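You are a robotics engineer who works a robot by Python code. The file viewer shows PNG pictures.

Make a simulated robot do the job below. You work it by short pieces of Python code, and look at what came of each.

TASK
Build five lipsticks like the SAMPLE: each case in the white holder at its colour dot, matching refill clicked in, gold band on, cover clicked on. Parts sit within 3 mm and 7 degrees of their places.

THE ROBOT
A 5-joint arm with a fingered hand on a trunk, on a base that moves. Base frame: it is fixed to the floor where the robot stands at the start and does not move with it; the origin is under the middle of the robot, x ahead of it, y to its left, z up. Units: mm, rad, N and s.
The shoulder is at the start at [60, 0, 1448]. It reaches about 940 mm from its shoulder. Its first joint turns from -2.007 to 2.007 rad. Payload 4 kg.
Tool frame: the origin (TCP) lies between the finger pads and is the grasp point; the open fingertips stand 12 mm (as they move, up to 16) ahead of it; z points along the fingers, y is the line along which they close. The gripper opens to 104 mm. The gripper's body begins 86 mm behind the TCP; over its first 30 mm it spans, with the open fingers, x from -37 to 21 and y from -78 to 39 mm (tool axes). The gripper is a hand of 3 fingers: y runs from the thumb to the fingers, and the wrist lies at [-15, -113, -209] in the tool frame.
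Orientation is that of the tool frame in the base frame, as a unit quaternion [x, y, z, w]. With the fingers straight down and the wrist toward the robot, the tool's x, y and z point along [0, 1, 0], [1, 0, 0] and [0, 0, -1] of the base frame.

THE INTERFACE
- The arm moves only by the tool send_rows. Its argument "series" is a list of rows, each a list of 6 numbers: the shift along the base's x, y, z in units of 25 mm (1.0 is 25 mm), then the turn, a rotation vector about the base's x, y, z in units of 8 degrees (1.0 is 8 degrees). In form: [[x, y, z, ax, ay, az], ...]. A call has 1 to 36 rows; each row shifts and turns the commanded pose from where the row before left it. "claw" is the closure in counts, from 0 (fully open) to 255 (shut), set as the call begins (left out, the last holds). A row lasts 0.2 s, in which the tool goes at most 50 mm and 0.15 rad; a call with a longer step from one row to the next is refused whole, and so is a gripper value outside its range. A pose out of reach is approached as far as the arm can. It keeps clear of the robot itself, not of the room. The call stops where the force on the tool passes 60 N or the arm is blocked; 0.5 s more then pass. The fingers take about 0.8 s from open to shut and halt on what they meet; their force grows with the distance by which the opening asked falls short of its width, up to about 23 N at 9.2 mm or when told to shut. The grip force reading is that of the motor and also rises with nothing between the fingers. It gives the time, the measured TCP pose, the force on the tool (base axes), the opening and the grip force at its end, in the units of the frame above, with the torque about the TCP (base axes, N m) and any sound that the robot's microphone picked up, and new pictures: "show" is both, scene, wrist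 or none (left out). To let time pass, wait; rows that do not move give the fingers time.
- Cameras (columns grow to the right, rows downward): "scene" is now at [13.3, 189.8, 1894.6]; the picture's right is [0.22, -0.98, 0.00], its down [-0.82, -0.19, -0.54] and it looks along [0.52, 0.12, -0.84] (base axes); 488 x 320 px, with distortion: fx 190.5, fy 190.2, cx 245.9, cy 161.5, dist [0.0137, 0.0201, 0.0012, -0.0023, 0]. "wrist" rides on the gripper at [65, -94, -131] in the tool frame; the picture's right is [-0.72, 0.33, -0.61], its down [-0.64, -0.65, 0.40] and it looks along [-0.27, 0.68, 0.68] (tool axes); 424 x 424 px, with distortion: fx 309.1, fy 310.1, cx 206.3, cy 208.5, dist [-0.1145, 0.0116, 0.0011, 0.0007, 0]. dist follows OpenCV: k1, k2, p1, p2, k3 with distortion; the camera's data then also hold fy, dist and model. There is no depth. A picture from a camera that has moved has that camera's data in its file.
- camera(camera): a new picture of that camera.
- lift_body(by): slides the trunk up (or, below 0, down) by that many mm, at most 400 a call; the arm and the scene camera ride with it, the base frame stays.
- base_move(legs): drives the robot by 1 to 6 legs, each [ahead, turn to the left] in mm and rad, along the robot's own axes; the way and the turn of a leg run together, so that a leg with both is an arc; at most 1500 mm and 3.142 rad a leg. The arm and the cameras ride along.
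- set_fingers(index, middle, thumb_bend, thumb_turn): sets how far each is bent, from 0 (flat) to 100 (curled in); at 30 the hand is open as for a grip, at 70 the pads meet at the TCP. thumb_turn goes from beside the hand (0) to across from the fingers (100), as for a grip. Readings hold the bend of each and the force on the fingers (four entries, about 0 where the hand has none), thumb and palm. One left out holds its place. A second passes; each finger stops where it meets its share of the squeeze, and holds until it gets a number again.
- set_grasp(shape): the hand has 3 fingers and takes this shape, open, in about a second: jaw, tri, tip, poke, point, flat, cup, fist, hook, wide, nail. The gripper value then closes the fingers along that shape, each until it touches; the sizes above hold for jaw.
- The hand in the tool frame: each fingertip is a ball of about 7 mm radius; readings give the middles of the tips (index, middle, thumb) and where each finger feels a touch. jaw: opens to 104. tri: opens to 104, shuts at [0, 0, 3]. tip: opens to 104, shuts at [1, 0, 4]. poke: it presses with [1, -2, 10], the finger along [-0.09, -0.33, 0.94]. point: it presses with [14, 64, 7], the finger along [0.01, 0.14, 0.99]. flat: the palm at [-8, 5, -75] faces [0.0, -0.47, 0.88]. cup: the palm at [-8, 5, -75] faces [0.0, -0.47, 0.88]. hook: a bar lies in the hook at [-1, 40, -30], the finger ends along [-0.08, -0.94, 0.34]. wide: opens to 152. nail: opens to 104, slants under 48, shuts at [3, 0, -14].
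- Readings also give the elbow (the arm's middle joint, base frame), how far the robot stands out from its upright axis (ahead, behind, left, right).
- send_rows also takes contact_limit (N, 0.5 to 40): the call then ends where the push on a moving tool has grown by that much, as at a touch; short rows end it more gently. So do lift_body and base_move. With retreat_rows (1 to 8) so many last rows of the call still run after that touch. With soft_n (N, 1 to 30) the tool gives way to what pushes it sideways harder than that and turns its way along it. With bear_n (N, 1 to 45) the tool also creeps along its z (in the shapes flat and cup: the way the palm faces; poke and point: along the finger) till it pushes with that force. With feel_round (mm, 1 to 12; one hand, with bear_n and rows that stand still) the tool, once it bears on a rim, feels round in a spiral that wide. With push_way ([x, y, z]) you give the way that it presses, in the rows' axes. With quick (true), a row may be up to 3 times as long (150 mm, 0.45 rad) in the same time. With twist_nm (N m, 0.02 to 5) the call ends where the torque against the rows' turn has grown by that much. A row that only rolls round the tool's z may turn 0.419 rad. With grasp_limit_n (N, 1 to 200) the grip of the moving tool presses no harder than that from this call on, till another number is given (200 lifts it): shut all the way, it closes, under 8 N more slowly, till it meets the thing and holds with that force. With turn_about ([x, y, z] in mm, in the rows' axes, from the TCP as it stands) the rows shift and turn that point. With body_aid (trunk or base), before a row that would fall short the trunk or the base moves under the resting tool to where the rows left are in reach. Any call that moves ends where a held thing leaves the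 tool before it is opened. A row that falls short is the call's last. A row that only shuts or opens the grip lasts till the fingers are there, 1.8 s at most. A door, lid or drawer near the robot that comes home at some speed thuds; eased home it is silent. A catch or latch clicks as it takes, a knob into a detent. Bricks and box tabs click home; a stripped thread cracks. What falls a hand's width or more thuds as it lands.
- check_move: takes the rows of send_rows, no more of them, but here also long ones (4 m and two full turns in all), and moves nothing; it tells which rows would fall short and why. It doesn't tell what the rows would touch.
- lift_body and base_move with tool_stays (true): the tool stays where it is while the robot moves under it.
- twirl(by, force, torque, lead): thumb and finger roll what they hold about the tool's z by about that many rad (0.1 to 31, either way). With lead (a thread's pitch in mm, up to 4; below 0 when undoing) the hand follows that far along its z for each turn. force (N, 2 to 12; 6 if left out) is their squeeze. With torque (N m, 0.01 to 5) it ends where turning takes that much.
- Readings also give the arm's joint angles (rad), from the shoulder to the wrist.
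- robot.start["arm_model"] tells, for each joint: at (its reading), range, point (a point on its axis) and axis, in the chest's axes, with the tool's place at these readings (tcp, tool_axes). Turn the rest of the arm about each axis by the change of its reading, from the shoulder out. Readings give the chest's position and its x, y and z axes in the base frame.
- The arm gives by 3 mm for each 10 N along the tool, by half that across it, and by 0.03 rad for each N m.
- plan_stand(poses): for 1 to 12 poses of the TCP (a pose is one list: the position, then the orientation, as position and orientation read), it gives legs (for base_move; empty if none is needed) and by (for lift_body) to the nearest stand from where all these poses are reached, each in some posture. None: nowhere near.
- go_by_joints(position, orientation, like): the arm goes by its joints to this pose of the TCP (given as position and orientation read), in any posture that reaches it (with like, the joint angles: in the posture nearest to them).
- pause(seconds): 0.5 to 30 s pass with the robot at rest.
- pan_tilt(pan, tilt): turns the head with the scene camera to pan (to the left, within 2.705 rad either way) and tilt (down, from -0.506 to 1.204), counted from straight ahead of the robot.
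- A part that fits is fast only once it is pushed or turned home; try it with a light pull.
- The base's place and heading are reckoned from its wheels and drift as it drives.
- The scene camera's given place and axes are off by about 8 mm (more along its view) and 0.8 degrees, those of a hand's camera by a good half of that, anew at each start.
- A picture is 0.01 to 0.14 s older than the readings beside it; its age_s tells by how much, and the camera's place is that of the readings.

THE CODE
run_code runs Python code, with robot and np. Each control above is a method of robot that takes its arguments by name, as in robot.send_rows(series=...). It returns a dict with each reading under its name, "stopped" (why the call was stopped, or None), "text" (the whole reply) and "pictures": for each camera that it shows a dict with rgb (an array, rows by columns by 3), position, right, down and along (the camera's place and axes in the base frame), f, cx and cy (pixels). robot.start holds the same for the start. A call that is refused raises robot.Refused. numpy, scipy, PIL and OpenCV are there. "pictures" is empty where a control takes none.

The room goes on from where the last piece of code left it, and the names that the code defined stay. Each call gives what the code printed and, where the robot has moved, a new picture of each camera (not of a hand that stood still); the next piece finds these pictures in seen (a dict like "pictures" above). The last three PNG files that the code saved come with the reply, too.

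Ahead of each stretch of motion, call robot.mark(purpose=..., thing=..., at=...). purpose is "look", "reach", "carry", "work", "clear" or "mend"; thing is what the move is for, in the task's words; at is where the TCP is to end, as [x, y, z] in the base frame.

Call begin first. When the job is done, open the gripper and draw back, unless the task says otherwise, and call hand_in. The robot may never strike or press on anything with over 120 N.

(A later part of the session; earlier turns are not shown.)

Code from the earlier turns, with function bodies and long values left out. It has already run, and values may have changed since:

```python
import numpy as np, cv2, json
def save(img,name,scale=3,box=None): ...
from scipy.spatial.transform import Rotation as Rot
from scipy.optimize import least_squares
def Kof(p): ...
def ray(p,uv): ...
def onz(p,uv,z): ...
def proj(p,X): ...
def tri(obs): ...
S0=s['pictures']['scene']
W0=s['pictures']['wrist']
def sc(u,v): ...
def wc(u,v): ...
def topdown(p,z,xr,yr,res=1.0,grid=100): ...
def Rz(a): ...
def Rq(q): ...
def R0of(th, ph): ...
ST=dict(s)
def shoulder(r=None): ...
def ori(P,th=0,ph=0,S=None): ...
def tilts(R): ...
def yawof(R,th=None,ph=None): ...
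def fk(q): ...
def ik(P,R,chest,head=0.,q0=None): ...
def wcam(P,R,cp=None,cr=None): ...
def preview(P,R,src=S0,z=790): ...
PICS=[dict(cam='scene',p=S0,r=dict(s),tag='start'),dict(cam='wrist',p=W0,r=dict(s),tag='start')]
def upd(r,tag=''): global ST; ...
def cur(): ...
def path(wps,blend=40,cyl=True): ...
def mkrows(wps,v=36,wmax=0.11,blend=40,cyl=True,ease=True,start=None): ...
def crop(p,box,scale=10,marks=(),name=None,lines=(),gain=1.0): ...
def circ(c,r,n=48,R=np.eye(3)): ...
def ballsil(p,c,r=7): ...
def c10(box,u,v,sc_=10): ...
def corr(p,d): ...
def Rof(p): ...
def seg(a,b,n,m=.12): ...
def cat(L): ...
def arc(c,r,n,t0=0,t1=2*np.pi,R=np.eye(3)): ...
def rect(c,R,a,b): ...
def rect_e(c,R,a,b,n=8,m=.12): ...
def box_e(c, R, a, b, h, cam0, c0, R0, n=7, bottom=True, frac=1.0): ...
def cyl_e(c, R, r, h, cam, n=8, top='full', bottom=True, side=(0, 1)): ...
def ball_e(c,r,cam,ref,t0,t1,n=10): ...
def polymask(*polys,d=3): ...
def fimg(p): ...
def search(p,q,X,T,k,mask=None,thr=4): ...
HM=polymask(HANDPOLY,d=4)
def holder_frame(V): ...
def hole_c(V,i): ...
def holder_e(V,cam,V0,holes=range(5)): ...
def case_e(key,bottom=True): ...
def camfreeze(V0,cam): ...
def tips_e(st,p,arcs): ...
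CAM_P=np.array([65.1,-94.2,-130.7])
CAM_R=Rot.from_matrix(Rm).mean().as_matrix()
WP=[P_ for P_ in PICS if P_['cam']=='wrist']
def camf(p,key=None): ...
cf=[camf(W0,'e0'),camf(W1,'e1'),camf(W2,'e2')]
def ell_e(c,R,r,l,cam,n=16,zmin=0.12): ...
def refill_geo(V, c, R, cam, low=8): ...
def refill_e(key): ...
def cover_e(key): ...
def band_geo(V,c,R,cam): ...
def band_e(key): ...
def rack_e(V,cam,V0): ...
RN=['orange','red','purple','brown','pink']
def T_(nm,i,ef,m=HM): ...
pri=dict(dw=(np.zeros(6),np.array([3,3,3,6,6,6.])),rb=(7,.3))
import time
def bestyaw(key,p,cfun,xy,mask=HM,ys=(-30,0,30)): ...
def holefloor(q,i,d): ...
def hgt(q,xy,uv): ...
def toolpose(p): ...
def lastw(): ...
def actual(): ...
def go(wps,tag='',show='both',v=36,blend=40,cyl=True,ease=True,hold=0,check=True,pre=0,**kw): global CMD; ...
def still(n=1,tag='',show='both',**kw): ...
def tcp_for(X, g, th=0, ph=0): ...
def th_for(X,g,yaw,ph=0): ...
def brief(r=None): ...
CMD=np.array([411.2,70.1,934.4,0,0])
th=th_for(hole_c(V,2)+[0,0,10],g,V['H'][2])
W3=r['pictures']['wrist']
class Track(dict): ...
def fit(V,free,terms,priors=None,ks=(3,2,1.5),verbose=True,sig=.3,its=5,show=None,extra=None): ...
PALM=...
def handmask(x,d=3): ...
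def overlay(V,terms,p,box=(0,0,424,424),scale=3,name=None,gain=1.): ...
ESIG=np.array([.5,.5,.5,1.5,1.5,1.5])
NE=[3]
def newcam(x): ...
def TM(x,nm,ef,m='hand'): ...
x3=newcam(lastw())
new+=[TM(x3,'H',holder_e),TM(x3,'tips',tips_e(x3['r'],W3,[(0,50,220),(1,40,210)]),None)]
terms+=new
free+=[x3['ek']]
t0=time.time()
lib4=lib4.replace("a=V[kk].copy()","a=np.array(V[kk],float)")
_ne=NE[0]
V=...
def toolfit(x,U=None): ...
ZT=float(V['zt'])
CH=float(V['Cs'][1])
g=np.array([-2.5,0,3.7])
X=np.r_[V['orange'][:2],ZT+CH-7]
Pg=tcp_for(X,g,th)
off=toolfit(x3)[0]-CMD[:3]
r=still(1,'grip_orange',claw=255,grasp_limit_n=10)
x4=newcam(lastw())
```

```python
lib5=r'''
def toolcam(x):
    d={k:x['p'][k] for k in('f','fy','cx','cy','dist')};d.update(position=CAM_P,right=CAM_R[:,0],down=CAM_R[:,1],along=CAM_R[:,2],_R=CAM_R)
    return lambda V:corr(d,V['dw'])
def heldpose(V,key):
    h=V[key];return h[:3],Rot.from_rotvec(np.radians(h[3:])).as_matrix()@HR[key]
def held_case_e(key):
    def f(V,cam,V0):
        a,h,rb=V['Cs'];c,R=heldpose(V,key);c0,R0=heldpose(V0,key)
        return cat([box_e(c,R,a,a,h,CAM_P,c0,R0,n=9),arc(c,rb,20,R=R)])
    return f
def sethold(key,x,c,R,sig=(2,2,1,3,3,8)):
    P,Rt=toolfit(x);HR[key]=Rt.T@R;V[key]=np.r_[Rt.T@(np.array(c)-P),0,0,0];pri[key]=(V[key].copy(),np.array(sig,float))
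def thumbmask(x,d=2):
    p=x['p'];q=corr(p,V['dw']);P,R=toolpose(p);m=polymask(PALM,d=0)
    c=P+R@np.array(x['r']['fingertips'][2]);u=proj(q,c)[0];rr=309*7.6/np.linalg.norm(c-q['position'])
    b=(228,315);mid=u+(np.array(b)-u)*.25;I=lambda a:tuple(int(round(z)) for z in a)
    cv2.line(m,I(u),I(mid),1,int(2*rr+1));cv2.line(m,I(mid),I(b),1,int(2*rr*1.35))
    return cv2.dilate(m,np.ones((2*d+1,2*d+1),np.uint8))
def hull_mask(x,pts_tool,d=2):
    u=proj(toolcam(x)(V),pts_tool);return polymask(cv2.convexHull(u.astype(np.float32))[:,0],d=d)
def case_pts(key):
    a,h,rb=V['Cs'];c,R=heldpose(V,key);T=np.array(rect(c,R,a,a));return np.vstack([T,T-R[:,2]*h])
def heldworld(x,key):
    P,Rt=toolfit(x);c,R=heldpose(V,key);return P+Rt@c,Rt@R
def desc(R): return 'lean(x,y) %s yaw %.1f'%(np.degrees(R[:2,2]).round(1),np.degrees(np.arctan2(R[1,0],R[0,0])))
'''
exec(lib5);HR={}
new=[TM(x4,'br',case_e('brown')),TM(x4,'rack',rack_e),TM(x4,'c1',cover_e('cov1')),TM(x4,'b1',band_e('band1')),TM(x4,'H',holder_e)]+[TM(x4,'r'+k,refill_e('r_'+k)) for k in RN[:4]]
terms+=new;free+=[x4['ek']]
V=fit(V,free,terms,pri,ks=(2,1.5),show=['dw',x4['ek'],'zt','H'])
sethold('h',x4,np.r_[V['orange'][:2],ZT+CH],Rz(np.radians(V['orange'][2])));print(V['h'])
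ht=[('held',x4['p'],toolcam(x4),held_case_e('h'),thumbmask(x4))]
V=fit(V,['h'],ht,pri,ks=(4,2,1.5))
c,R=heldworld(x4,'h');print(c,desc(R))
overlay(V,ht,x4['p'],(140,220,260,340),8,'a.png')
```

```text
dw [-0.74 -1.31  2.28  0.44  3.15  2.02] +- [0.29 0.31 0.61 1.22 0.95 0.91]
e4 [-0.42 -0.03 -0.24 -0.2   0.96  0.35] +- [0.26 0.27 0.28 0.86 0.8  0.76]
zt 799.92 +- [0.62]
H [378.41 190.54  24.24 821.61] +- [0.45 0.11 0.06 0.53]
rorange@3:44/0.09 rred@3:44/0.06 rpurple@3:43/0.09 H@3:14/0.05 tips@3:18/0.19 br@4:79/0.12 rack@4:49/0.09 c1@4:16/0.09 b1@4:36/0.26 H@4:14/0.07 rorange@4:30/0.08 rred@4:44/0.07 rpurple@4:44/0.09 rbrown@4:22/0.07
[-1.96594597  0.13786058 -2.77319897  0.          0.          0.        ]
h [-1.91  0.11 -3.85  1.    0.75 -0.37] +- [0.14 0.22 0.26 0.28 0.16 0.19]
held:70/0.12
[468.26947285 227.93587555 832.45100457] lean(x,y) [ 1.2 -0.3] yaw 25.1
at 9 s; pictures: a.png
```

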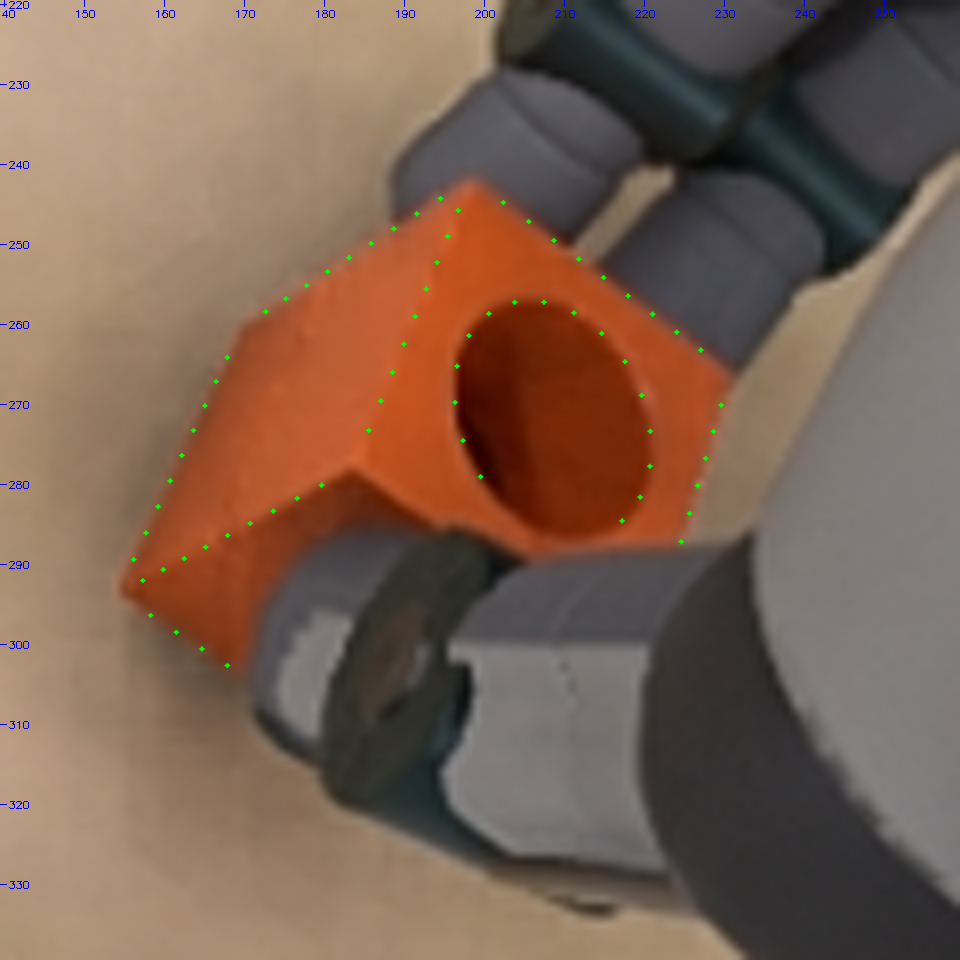

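```python
lib6=r'''
def solve_place(key,L,X,yaw=None,wy=.6):
    # tool pose that puts the point L below the held part's top at X, upright (and near yaw)
    c,Rh=heldpose(V,key);g=c-Rh[:,2]*L
    def f(t):
        P=tcp_for(X,g,*t);R=ori(P,*t)@Rh;e=list(np.degrees(R[:2,2]))
        if yaw is not None: e.append(wy*((np.degrees(np.arctan2(R[1,0],R[0,0]))-yaw+45)%90-45))
        return e
    t=least_squares(f,CMD[3:]).x;P=tcp_for(X,g,*t);print('   plan',P.round(1),t.round(1),desc(ori(P,*t)@Rh))
    return np.r_[P,t]
def up(w,dz): w=np.array(w,float);w[2]+=dz;return w
'''
exec(lib6)
T=solve_place('h',CH,hole_c(V,2)+[0,0,6],V['H'][2])
robot.mark(purpose='carry',thing='orange case',at=up(T,-20)[:3].round(1).tolist())
r=go([up(CMD,42),up(T,14),T],'over_orange',v=24,blend=25)
x5=newcam(lastw());save(x5['p']['rgb'],'a.png',3)
```

```text
plan [377.8 192.  855.2] [3.3 1.1] lean(x,y) [ 0.5 -0.8] yaw 26.0
t 11.2 P [378.5, 190.3, 856.1] th,ph [3.3 1. ] yaw 24.0 F [0.0, -0.7, 0.2] M [0.0, 0.05, 0.01] w 21.2 gf 9.7 stop None
    ['touch: [[5.2, 13.2, 4.2], [-11.2, 13.2, 2.9], [-0.6, -12.3, 3.4]]']
   cam-derived [376.  191.3 857.3   3.3   1. ] minus cmd [-1.8 -0.7  2.  -0.1 -0.1]
at 11 s; pictures: scene, wrist, a.png
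```

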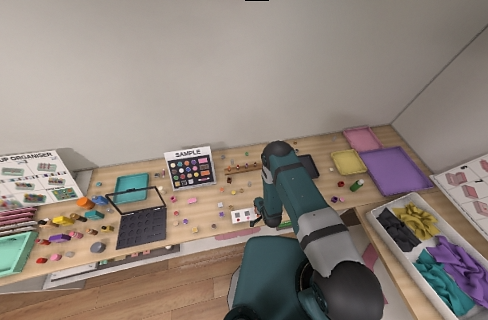

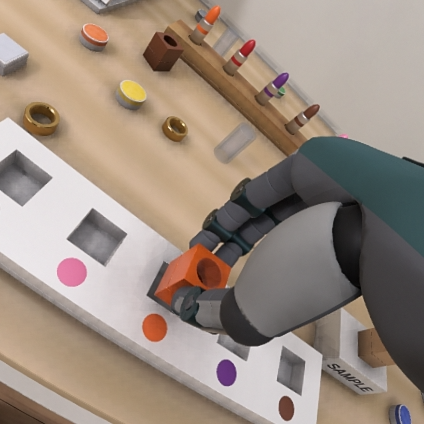

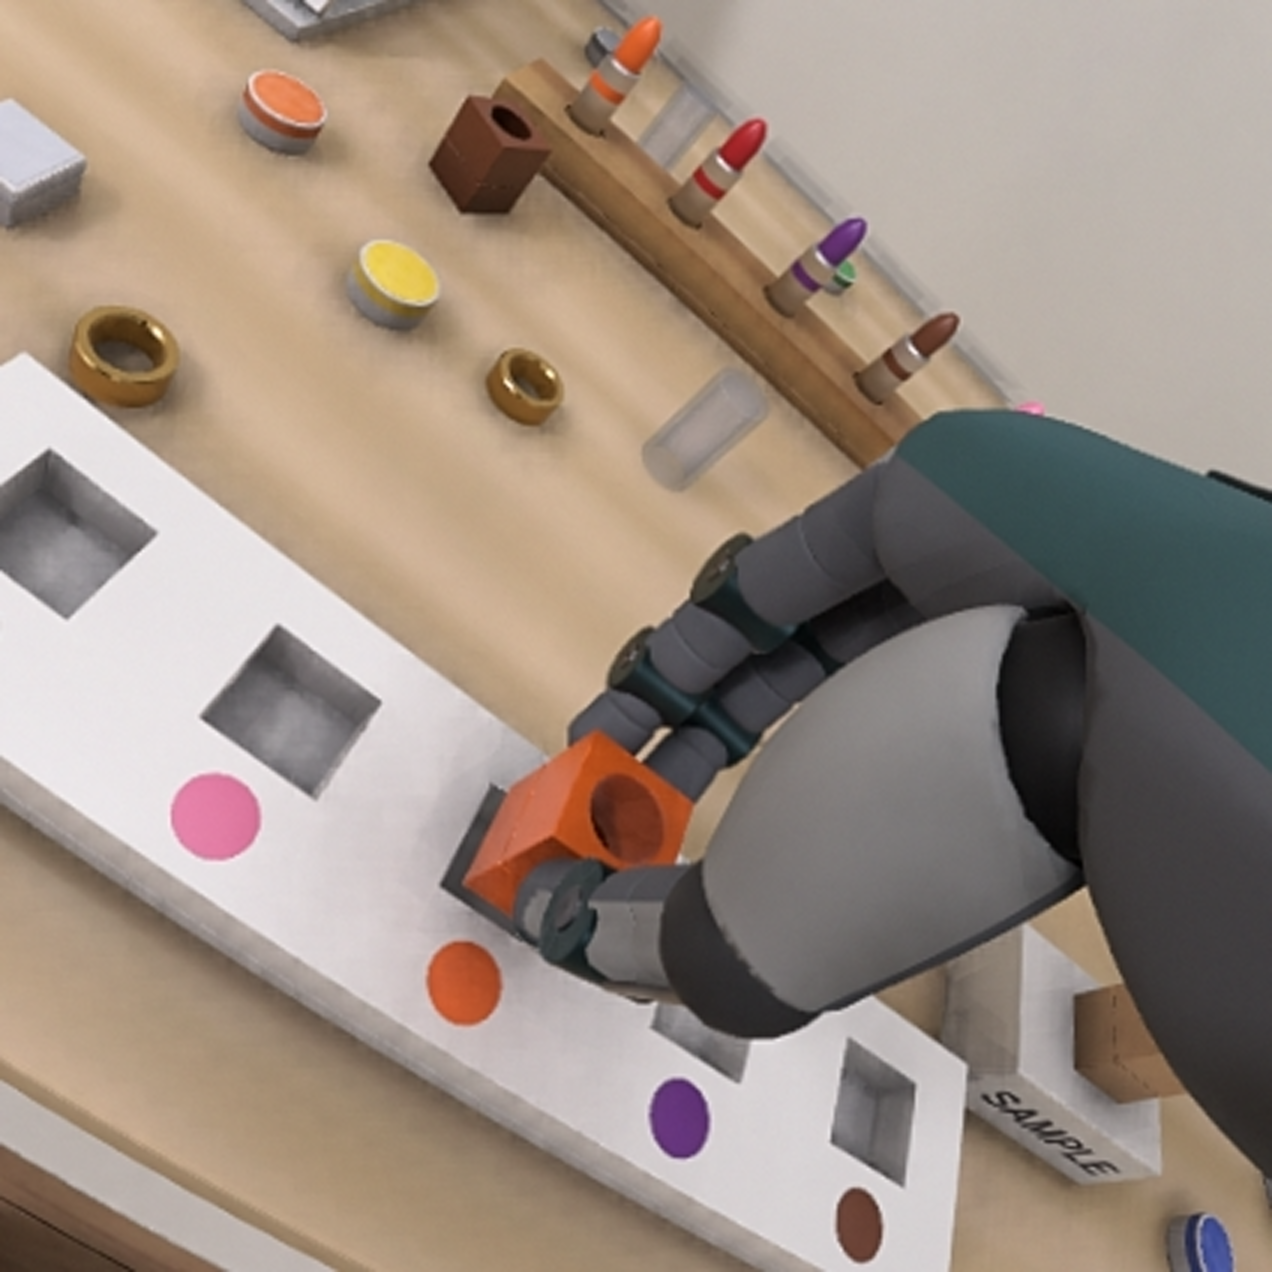

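```python
ESIG[:]=[.8,.8,.8,2,2,2]
for k in pri:
    if k[0]=='e' and k[1:].isdigit(): pri[k]=(np.zeros(6),ESIG)
x5['m']=x5['m']|hull_mask(x5,case_pts('h'))
new=[TM(x5,'br',case_e('brown')),TM(x5,'rack',rack_e),TM(x5,'c1',cover_e('cov1')),TM(x5,'b1',band_e('band1')),TM(x5,'b0',band_e('band0')),TM(x5,'H',holder_e)]+[TM(x5,'r'+k,refill_e('r_'+k)) for k in RN[:4]]
terms+=new;free+=[x5['ek']]
V=fit(V,free,terms,pri,ks=(4,2,1.5),show=['dw','e3','e4',x5['ek'],'zt','H','Hs','Cs','Bs'])
ht=[('held',x5['p'],toolcam(x5),held_case_e('h'),thumbmask(x5))]
V=fit(V,['h'],ht,pri,ks=(3,2,1.5))
c,R=heldworld(x5,'h');b=c-R[:,2]*CH;print(c,desc(R),'bottom-hole',b-hole_c(V,2))
print('tool fit-cmd',toolfit(x5)[0]-CMD[:3])
overlay(V,ht+new,x5['p'],(50,190,260,360),6,'a.png')
```

```text
dw [-0.81 -1.22  2.5   0.74  3.68  2.05] +- [0.37 0.39 0.69 1.26 1.04 1.03]
e3 [ 0.82 -0.64  0.5  -3.71 -3.12  0.12] +- [0.35 0.36 0.37 0.95 0.95 0.89]
e4 [-0.42 -0.09 -0.56 -0.22  1.11  0.67] +- [0.35 0.37 0.38 1.   0.92 0.89]
e5 [ 0.23  0.18  1.62  0.97  0.09 -0.94] +- [0.34 0.35 0.35 0.86 0.88 0.85]
zt 800.32 +- [0.67]
H [378.34 190.62  24.22 821.68] +- [0.51 0.12 0.06 0.61]
Hs [ 26.64  55.78  26.81   7.88  -7.42  70.65 288.54] +- [0.05 0.08 0.05 0.02 0.04 0.11 0.43]
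Cs [24.58 31.35  8.25] +- [0.05 0.07 0.03]
Bs [11.96  9.09  8.77] +- [0.03 0.12 0.06]
rorange@4:30/0.06 rred@4:44/0.06 rpurple@4:44/0.09 rbrown@4:22/0.06 br@5:78/0.10 rack@5:58/0.09 c1@5:30/0.07 b1@5:36/0.09 b0@5:36/0.11 H@5:164/0.10 rorange@5:44/0.09 rred@5:44/0.08 rpurple@5:44/0.06 rbrown@5:44/0.06
h [-2.1  -0.13 -3.74  1.88  0.8   1.04] +- [0.13 0.21 0.25 0.28 0.14 0.18]
held:71/0.09
[378.07382755 189.06897649 859.91469494] lean(x,y) [ 1.4 -0.4] yaw 24.6 bottom-hole [-1.01774695 -1.3389064   6.87401953]
tool fit-cmd [-0.43313668 -0.75784487  1.05949971]
at 11 s; pictures: a.png
```

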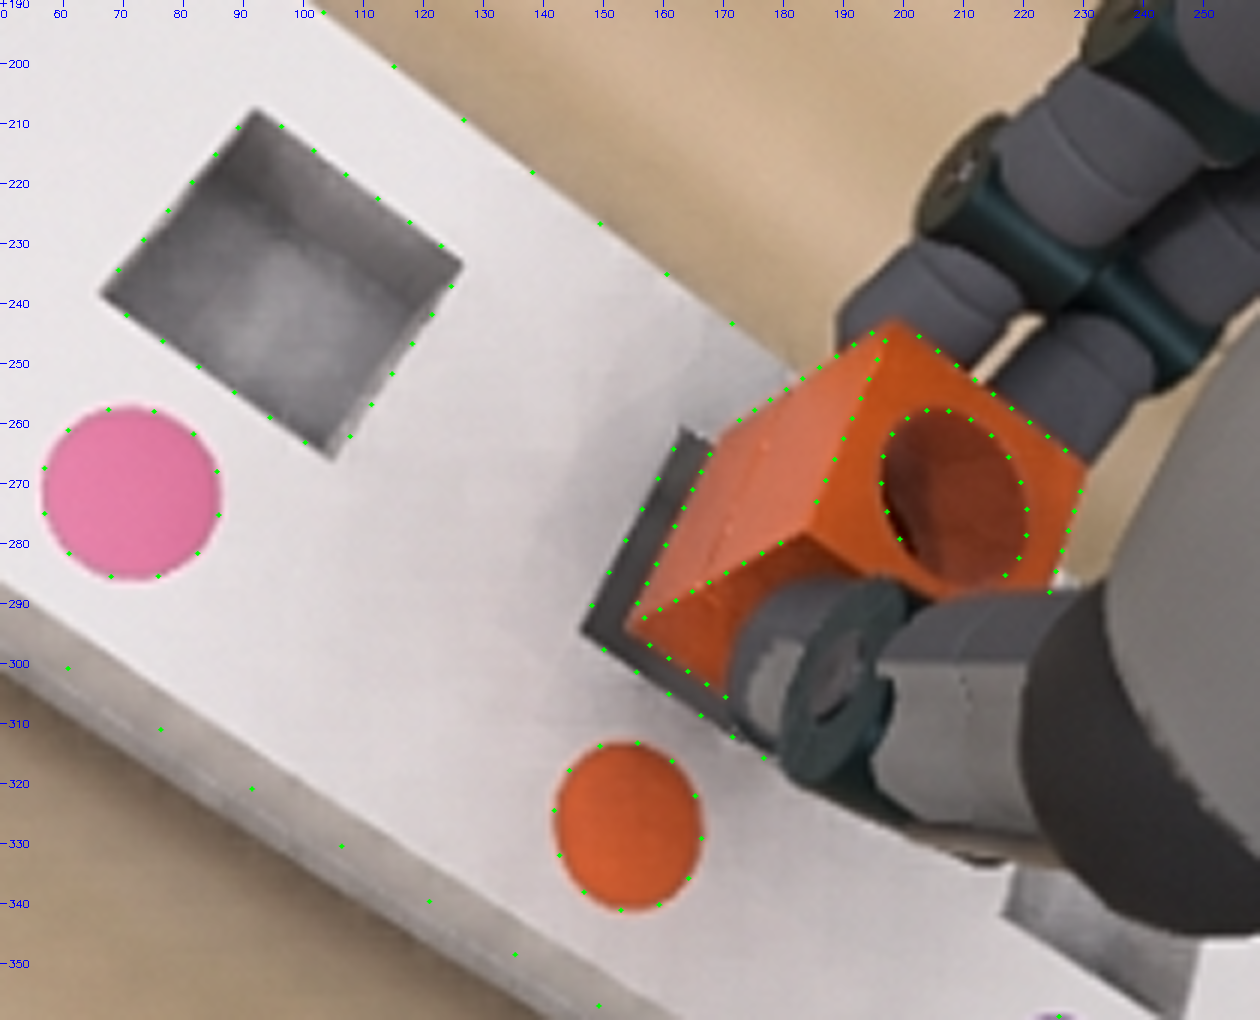

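```python
def rel(steps,tag='',show='both',hold=0,**kw):
    # small relative steps [dx,dy,dz,(dth,dph)] from the commanded pose, one row each
    global CMD
    rows=[];c=CMD.copy()
    for d in steps:
        n=c+np.r_[d,np.zeros(5-len(d))]
        rows.append([float(z) for z in np.r_[(n[:3]-c[:3])/25,Rot.from_matrix(ori(n[:3],*n[3:])@ori(c[:3],*c[3:]).T).as_rotvec()/np.radians(8)]]);c=n
    r=upd(robot.send_rows(series=rows+[[0.]*6]*hold,show=show,**kw),tag);brief();print('   ff',r['finger forces'])
    CMD=c
    if show in('both','wrist'):
        a=actual();print('   cam-derived',a.round(1),'minus cmd',(a-CMD).round(1))
    return r
r=rel([(1.0,1.3,-2.5)]+[(0,0,-3)]*6+[(0,0,-2)],'in_orange',contact_limit=4)
x6=newcam(lastw());crop(x6['p'],(50,190,260,360),6,name='a.png')
```

```text
t 13.6 P [379.7, 191.6, 835.8] th,ph [3.4 1.5] yaw 24.1 F [-0.3, -0.4, 1.0] M [0.0, -0.02, 0.0] w 21.0 gf 10.2 stop stopped in row 8: the force on the tool changed by as much as was asked; the commanded pose now lies on the row's line, as far along as the tool got
    ['touch: [[5.8, 11.6, 4.4], [-11.2, 12.3, 3.7], [-0.4, -13.1, 2.9]]', "stopped in row 8: the force on the tool changed by as much as was asked; the commanded pose now lies on the row's line, as far along as the tool got"]
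   ff [6.4, 3.2, 0.1, 0.0, 10.1, 0.0]
   cam-derived [378.4 192.3 835.6   3.2   1.4] minus cmd [-0.4 -1.   2.9 -0.1  0.3]
at 14 s; pictures: scene, wrist, a.png
```

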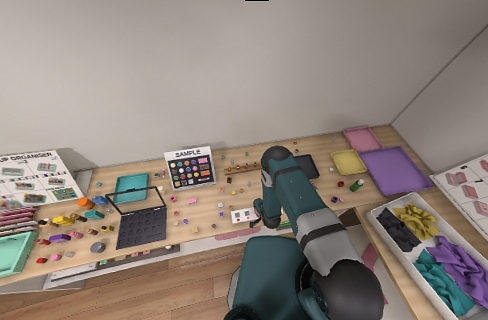

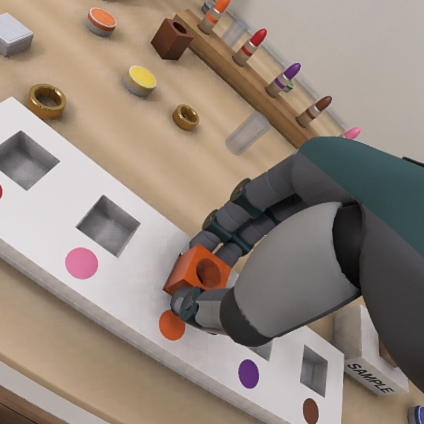

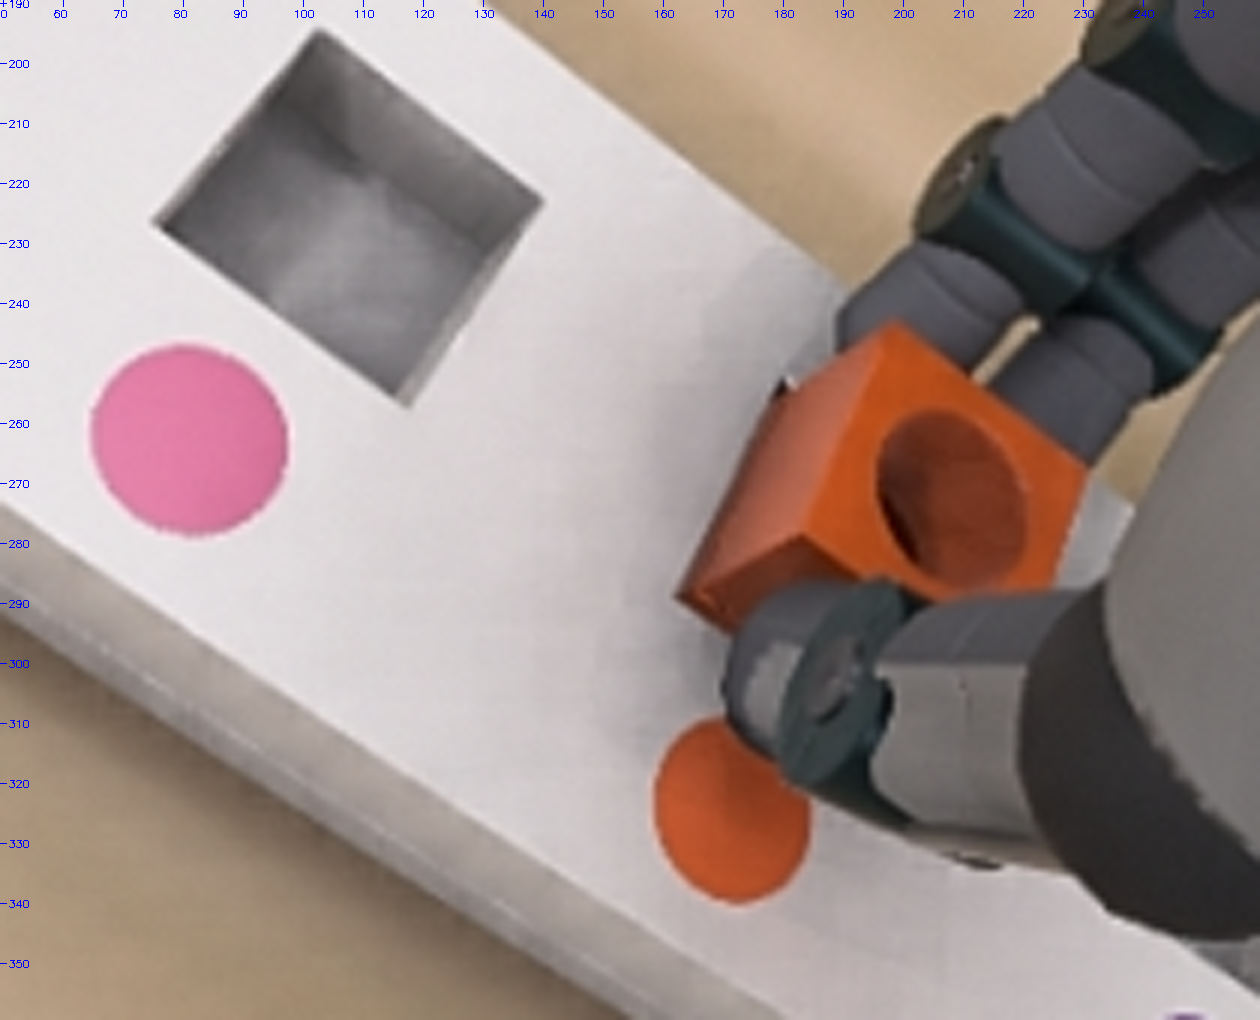

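```python
CMD[2]=835.0
robot.mark(purpose='clear',thing='orange case',at=[375,215,890])
r=go([up(CMD,30),(375,215,890,3,0)],'clear_orange',v=24,blend=20,pre=1,claw=140)
x7=newcam(lastw());save(x7['p']['rgb'],'a.png',2)
robot.mark(purpose='reach',thing='pink case',at=[341,682,828])
r=upd(robot.lift_body(by=-200,tool_stays=True),'trunk');brief();print(r['chest position'],r['joint angles'])
```

```text
t 15.8 P [376.3, 213.6, 890.7] th,ph [ 3.  -0.1] yaw 27.3 F [0.6, 0.6, 0.4] M [0.0, -0.02, 0.02] w 46.1 gf 0.1 stop None
   cam-derived [ 3.762e+02  2.148e+02  8.910e+02  3.100e+00 -1.000e-01] minus cmd [ 1.2 -0.2  1.   0.1 -0.1]
t 17.8 P [375.3, 214.5, 892.8] th,ph [ 3.2 -0.1] yaw 27.4 F [-0.3, 0.2, 0.3] M [-0.02, 0.01, 0.0] w 46.1 gf 0.1 stop None
    ['out of reach, approached as far as the arm can: row 1']
[0.0, 0.4, 1448.1] [-0.55, 1.457, 0.0, 2.0, 0.0, -0.962, 0.089]
at 18 s; pictures: scene, wrist, a.png
```

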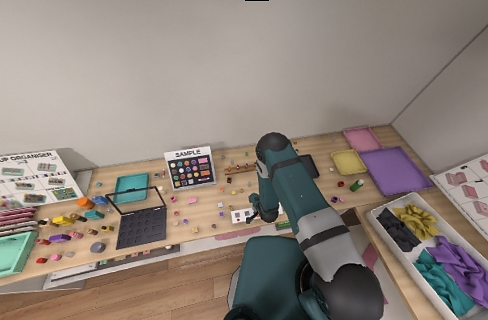

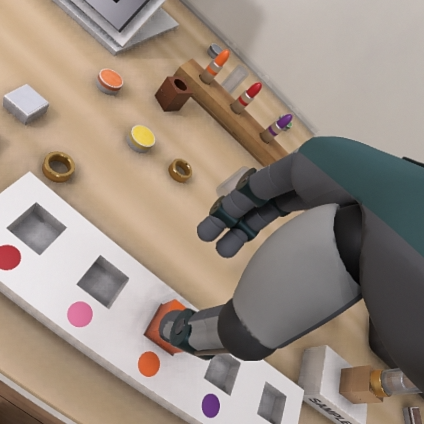

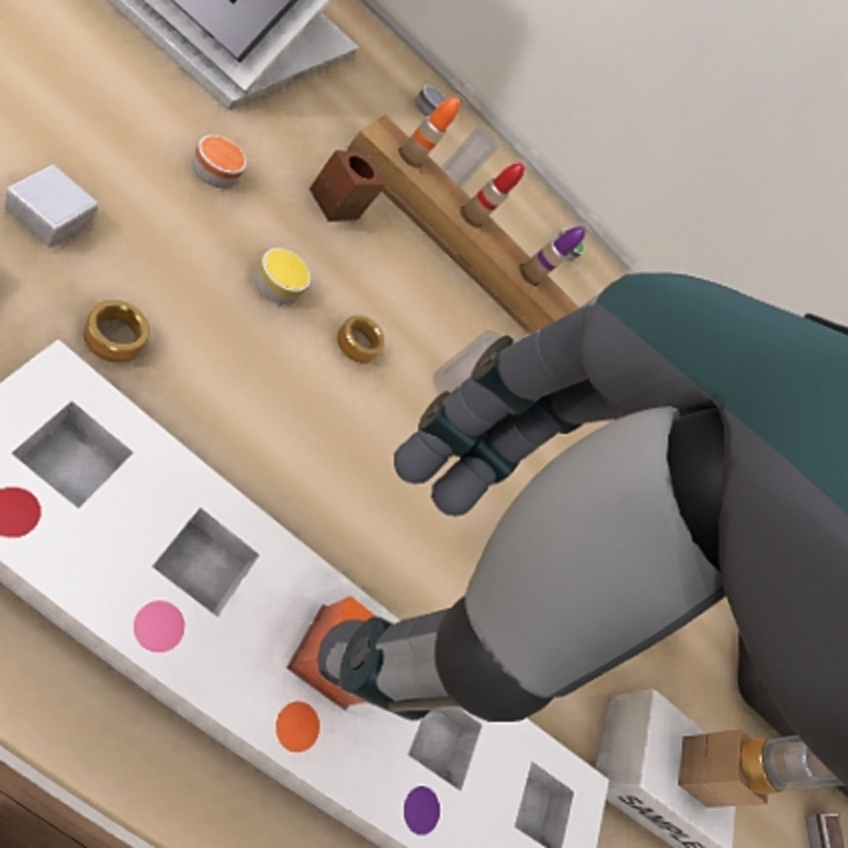

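```python
print(r['text'])
print(robot.check_move(series=[[0,0,1,0,0,0]]*8)['text'])
print(robot.plan_stand(poses=[[341,682,828,*Rot.from_matrix(ori([341,682,828])).as_quat()],[424,88,860,*Rot.from_matrix(ori([424,88,860])).as_quat()]])['text'])
```

```text
clock: 17.8
position: [375.3, 214.5, 892.8]
orientation: [0.519, 0.854, 0.014, -0.024]
ft_force: [-0.3, 0.2, 0.3]
moment: [-0.02, 0.01, 0.0]
gripper_width: 46.1
finger_force: 0.1
shape: jaw
bend: [52.0, 52.0, 52.0, 100.0]
finger forces: [0.0, 0.0, 0.0, 0.0, 0.1, 0.0]
fingertips: [[5.9, 29.5, 3.7], [-11.3, 31.2, 3.9], [0.0, -31.6, 3.2]]
joint angles: [-0.55, 1.457, 0.0, 2.0, 0.0, -0.962, 0.089]
elbow: [351.1, 177.9, 1451.7]
out of reach, approached as far as the arm can: row 1
trunk travel left (down, up): [-961.0, 29.0]
robot x, y, heading: [-0.1, -0.6, -0.002]
stands out: [444.0, 286.0, 326.0, 326.0]
chest position: [0.0, 0.4, 1448.1]
chest axes: [[1.0, 0.0, 0.0], [0.0, 1.0, -0.0002], [0.0, 0.0002, 1.0]]
head pan, tilt: [0.222, 1.004]
every row is in reach
fingertips at the last pose, as now bent (base frame): [[400.0, 234.0, 1088.0], [408.0, 219.0, 1087.0], [347.0, 200.0, 1089.0]]
legs: None
by: None
at 18 s; pictures: scene, wrist
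```

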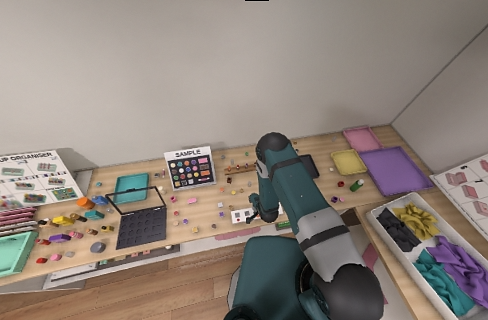

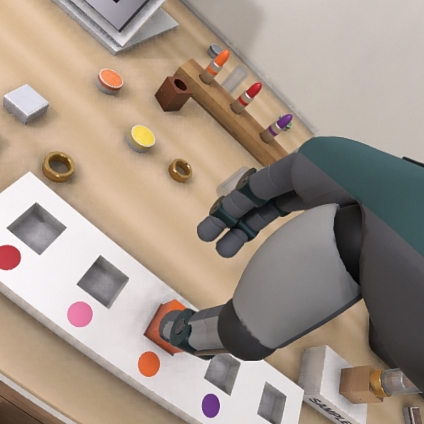

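```python
q0=cf[0](V);q2=cf[2](V);q1=cf[1](V)
zc=ZT+CH
pts=[([*V['brown'][:2],zc],sc(273,347)),([*V['orange'][:2],zc],sc(447,455)),([*V['purple'][:2],zc],sc(1017,480)),([*V['red'][:2],zc],sc(1065,373)),([*V['band1'],ZT+5],sc(361,423)),([*V['band0'],ZT+5],sc(289,542))]
_,RH=holder_frame(V)
for i,u in enumerate([(338,629),(406,615),(475,602),(545,588),(611,574)]): pts.append((hole_c(V,i)-RH[:,0]*V['Hs'][2],sc(*u)))
pts.append(([*V['pink'][:2],zc],(60+(790+.5)/7-.5,130+(477+.5)/7-.5)))
b3=onz(q2,wc(767,366),ZT+5);b4=onz(q2,wc(871,389),ZT+5);print(b3,b4)
pts+=[(b3,sc(659,157)),(b4,sc(736,89))]
X=np.array([p[0] for p in pts]);U=np.array([p[1] for p in pts])
o=least_squares(lambda d:np.r_[(proj(corr(S0,d),X)-U).ravel()/.25,d/np.array([8,8,12,14,14,14.])],np.zeros(6));DS=o.x;print(DS.round(1),np.abs(o.fun[:-6]).mean()*.25)
SC=corr(S0,DS)
def s7(u,v): return (60+(u+.5)/7-.5,130+(v+.5)/7-.5)
for n,a,b in [('lid top right',s7(668,396),wc(663,409)),('lid top left',s7(320,457),wc(502,240)),('hinge right',s7(740,535),wc(468,566)),('cream top',s7(705,406),wc(583,528)),('board corner',s7(798,427),wc(570,637)),('gray jar',s7(255,822),wc(160,222))]:
    X,e=tri([(SC,a),(q0,b)]);print(n,X.round(0),np.round(e,1))
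print('board right-front',onz(q1,wc(370,333),ZT),'board top right',tri([(SC,sc(140,113)),(q1,wc(800,-20))]))
print('clear thing left',onz(q0,wc(106,186),ZT),onz(SC,s7(90,868),ZT),' near lid',onz(q0,wc(340,358),ZT),onz(SC,s7(360,568),ZT))
print('far cover',onz(SC,sc(1003,70),ZT),'green bottle',onz(SC,sc(1140,412),ZT),onz(q2,wc(1160,1082),ZT))
crop(W0,(20,30,150,140),9,name='a.png')
```

```text
[840.77192771  85.36334645 805.00191426] [943.82470757  19.36638572 805.00191426]
[ 7.7  1.2 11.1  5.5  8.1 -9.9] 0.13178859644118088
lid top right [338. 726. 976.] [1.1 1.1]
lid top left [239. 937. 979.] [0.3 0.3]
hinge right [294. 708. 811.] [1.7 1.7]
cream top [374. 759. 866.] [0.1 0.1]
board corner [395. 706. 805.] [1.2 1.2]
gray jar [ 23. 931. 830.] [1.7 1.7]
board right-front [503.52701761 472.87601801 800.00191426] board top right (array([640.22852047, 530.51304628, 995.94324806]), [2.178562939051433, 2.1785629390515977])
clear thing left [ -25.74618776 1047.70856009  800.00191426] [ -25.5559777  1041.93778085  800.00191426]  near lid [ 209.22604907 1011.61780651  800.00191426] [203.65444989 995.87871839 800.00191426]
far cover [1041.08545457 -252.98839573  800.00191426] green bottle [ 664.41605915 -364.22211375  800.00191426] [ 673.12480929 -378.81924132  800.00191426]
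at 18 s; pictures: a.png
```

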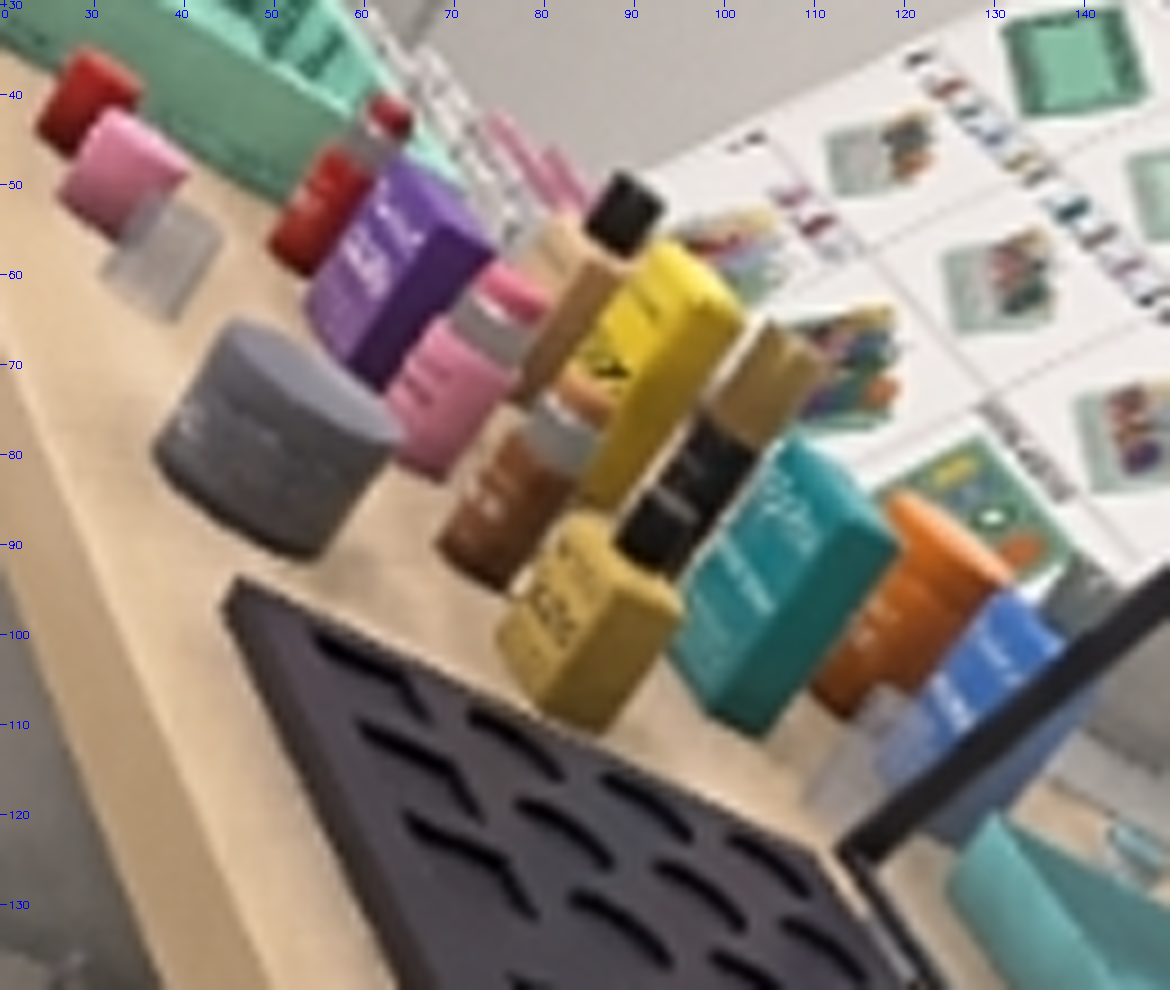

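```python
CMD=np.array([375,215,891.5,3,0])
th=th_for(hole_c(V,1)+[0,0,10],g,V['H'][2]);print(th)
Pg=tcp_for(np.r_[V['pink'][:2],ZT+CH-7],g,th);print(Pg,yawof(ori(Pg,th)),V['pink'])
robot.mark(purpose='reach',thing='pink case',at=Pg.round(1).tolist())
r=go([(285,545,1070,th,0)],'hi_pink',v=40)
x8=newcam(lastw());save(x8['p']['rgb'],'a.png',3)
r=upd(robot.lift_body(by=-200),'trunk');brief();print(r['chest position'],r['joint angles'])
```

```text
8.998450134268392
[339.88654231 683.10313029 828.42092429] 54.15021324330142 [341.4189154  681.99592253  55.43627787]
t 20.6 P [284.4, 544.8, 1071.4] th,ph [ 9.  -0.3] yaw 53.1 F [-0.1, -0.1, 0.0] M [0.02, 0.0, 0.0] w 46.1 gf 0.0 stop None
   cam-derived [ 2.8630e+02  5.4420e+02  1.0697e+03  9.1000e+00 -3.0000e-01] minus cmd [ 1.3 -0.8 -0.3  0.1 -0.3]
t 23.8 P [285.9, 544.1, 870.4] th,ph [ 9.1 -0.3] yaw 53.1 F [0.3, -0.1, 0.5] M [0.0, -0.04, 0.01] w 46.1 gf 0.0 stop None
[0.3, 1.0, 1246.1] [-1.138, 1.016, 0.0, 1.765, 0.0, -0.297, 0.264]
at 24 s; pictures: scene, wrist, a.png
```

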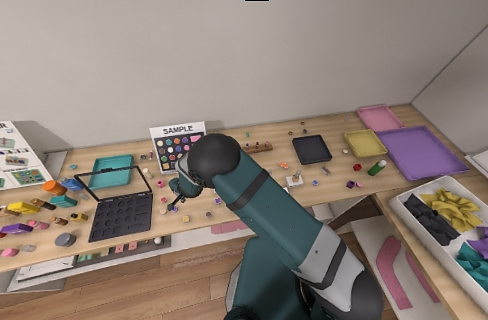

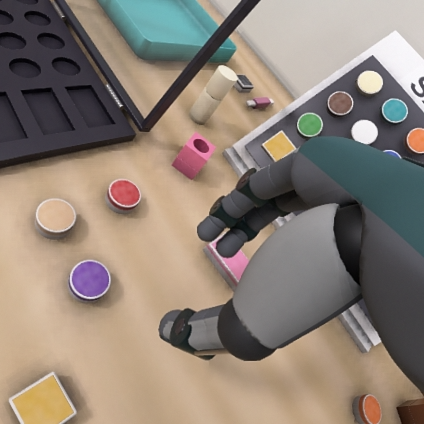

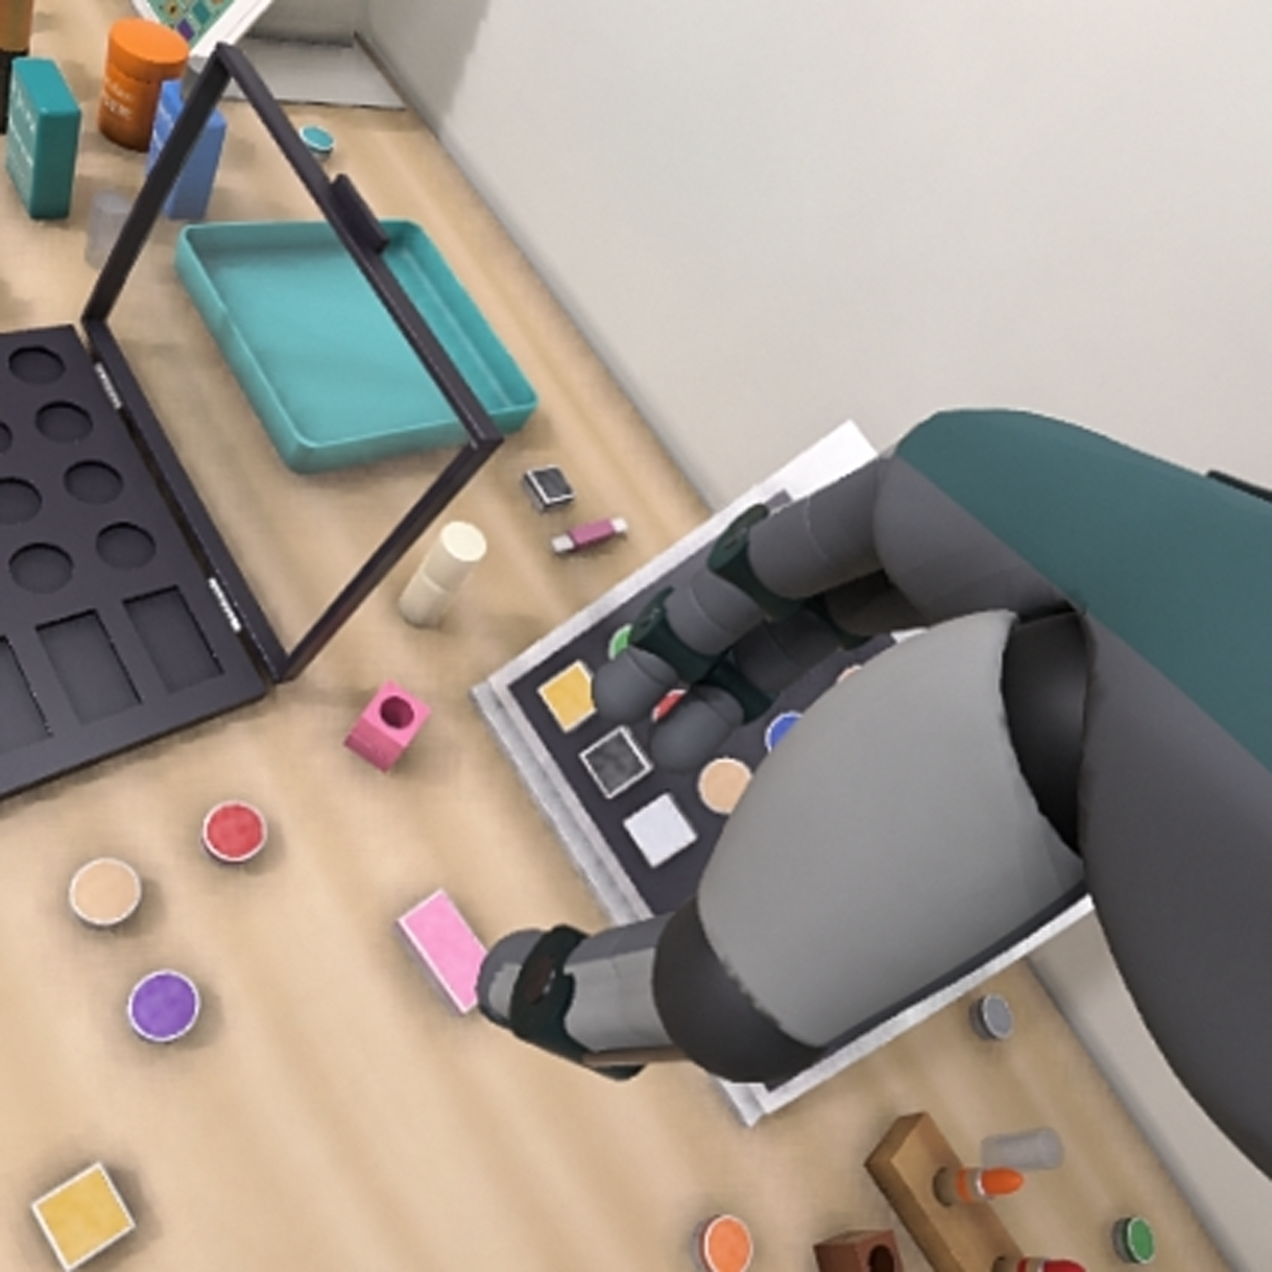

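```python
def snap(cam='wrist',tag='snap'):
    r=robot.camera(camera=cam);p=r['pictures'][cam];PICS.append(dict(cam=cam,p=p,r=ST,tag=tag));return PICS[-1]
x9=newcam(snap());s9=snap('scene')
new=[TM(x8,'pk',case_e('pink')),TM(x9,'pk',case_e('pink')),TM(x8,'rack',rack_e),TM(x8,'c3',cover_e('cov3')),TM(x8,'ro',refill_e('r_orange')),TM(x8,'br',case_e('brown')),T_('pk',0,case_e('pink'))]
terms+=new;free+=[x8['ek'],x9['ek'],'pink']
V['Hs'][4:6]=[-6.2,68.2]
V=fit(V,free,terms,pri,ks=(3,2,1.5),show=['dw',x8['ek'],x9['ek'],'zt','H','Hs','pink'])
print(toolfit(x9)[0])
crop(s9['p'],(230,95,420,215),8,name='a.png')
crop(x8['p'],(10,50,70,100),14,name='b.png')
q8=x8['cf'](V);print(onz(q8,wc(100,258),ZT))
crop(s9['p'],(0,110,170,260),8,name='c.png')
```

```text
dw [-0.75 -1.23  2.74  0.06  3.34  1.49] +- [0.34 0.37 0.65 1.1  0.98 0.95]
e8 [ 0.46 -0.22 -0.48  0.48 -0.44 -1.38] +- [0.58 0.6  0.51 1.32 1.18 1.19]
e9 [-0.37  0.66  0.4  -0.69 -0.27 -0.71] +- [0.55 0.56 0.68 1.68 1.69 1.92]
zt 800.06 +- [0.62]
H [378.46 190.58  24.21 821.52] +- [0.48 0.11 0.05 0.57]
Hs [ 26.64  55.8   26.81   7.89  -5.97  67.74 288.74] +- [0.05 0.07 0.05 0.02 0.03 0.09 0.41]
pink [340.81 679.07  52.7 ] +- [0.75 0.64 0.35]
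b1@5:36/0.13 b0@5:36/0.13 H@5:166/0.08 rorange@5:44/0.09 rred@5:44/0.08 rpurple@5:44/0.06 rbrown@5:44/0.06 pk@8:65/0.11 pk@9:46/0.28 rack@8:24/0.09 c3@8:28/0.14 ro@8:44/0.14 br@8:44/0.18 pk0:79/0.20
[285.11925088 544.70761035 868.04205827]
[200.05344479 982.06907885 800.00191426]
at 24 s; pictures: a.png, b.png, c.png
```

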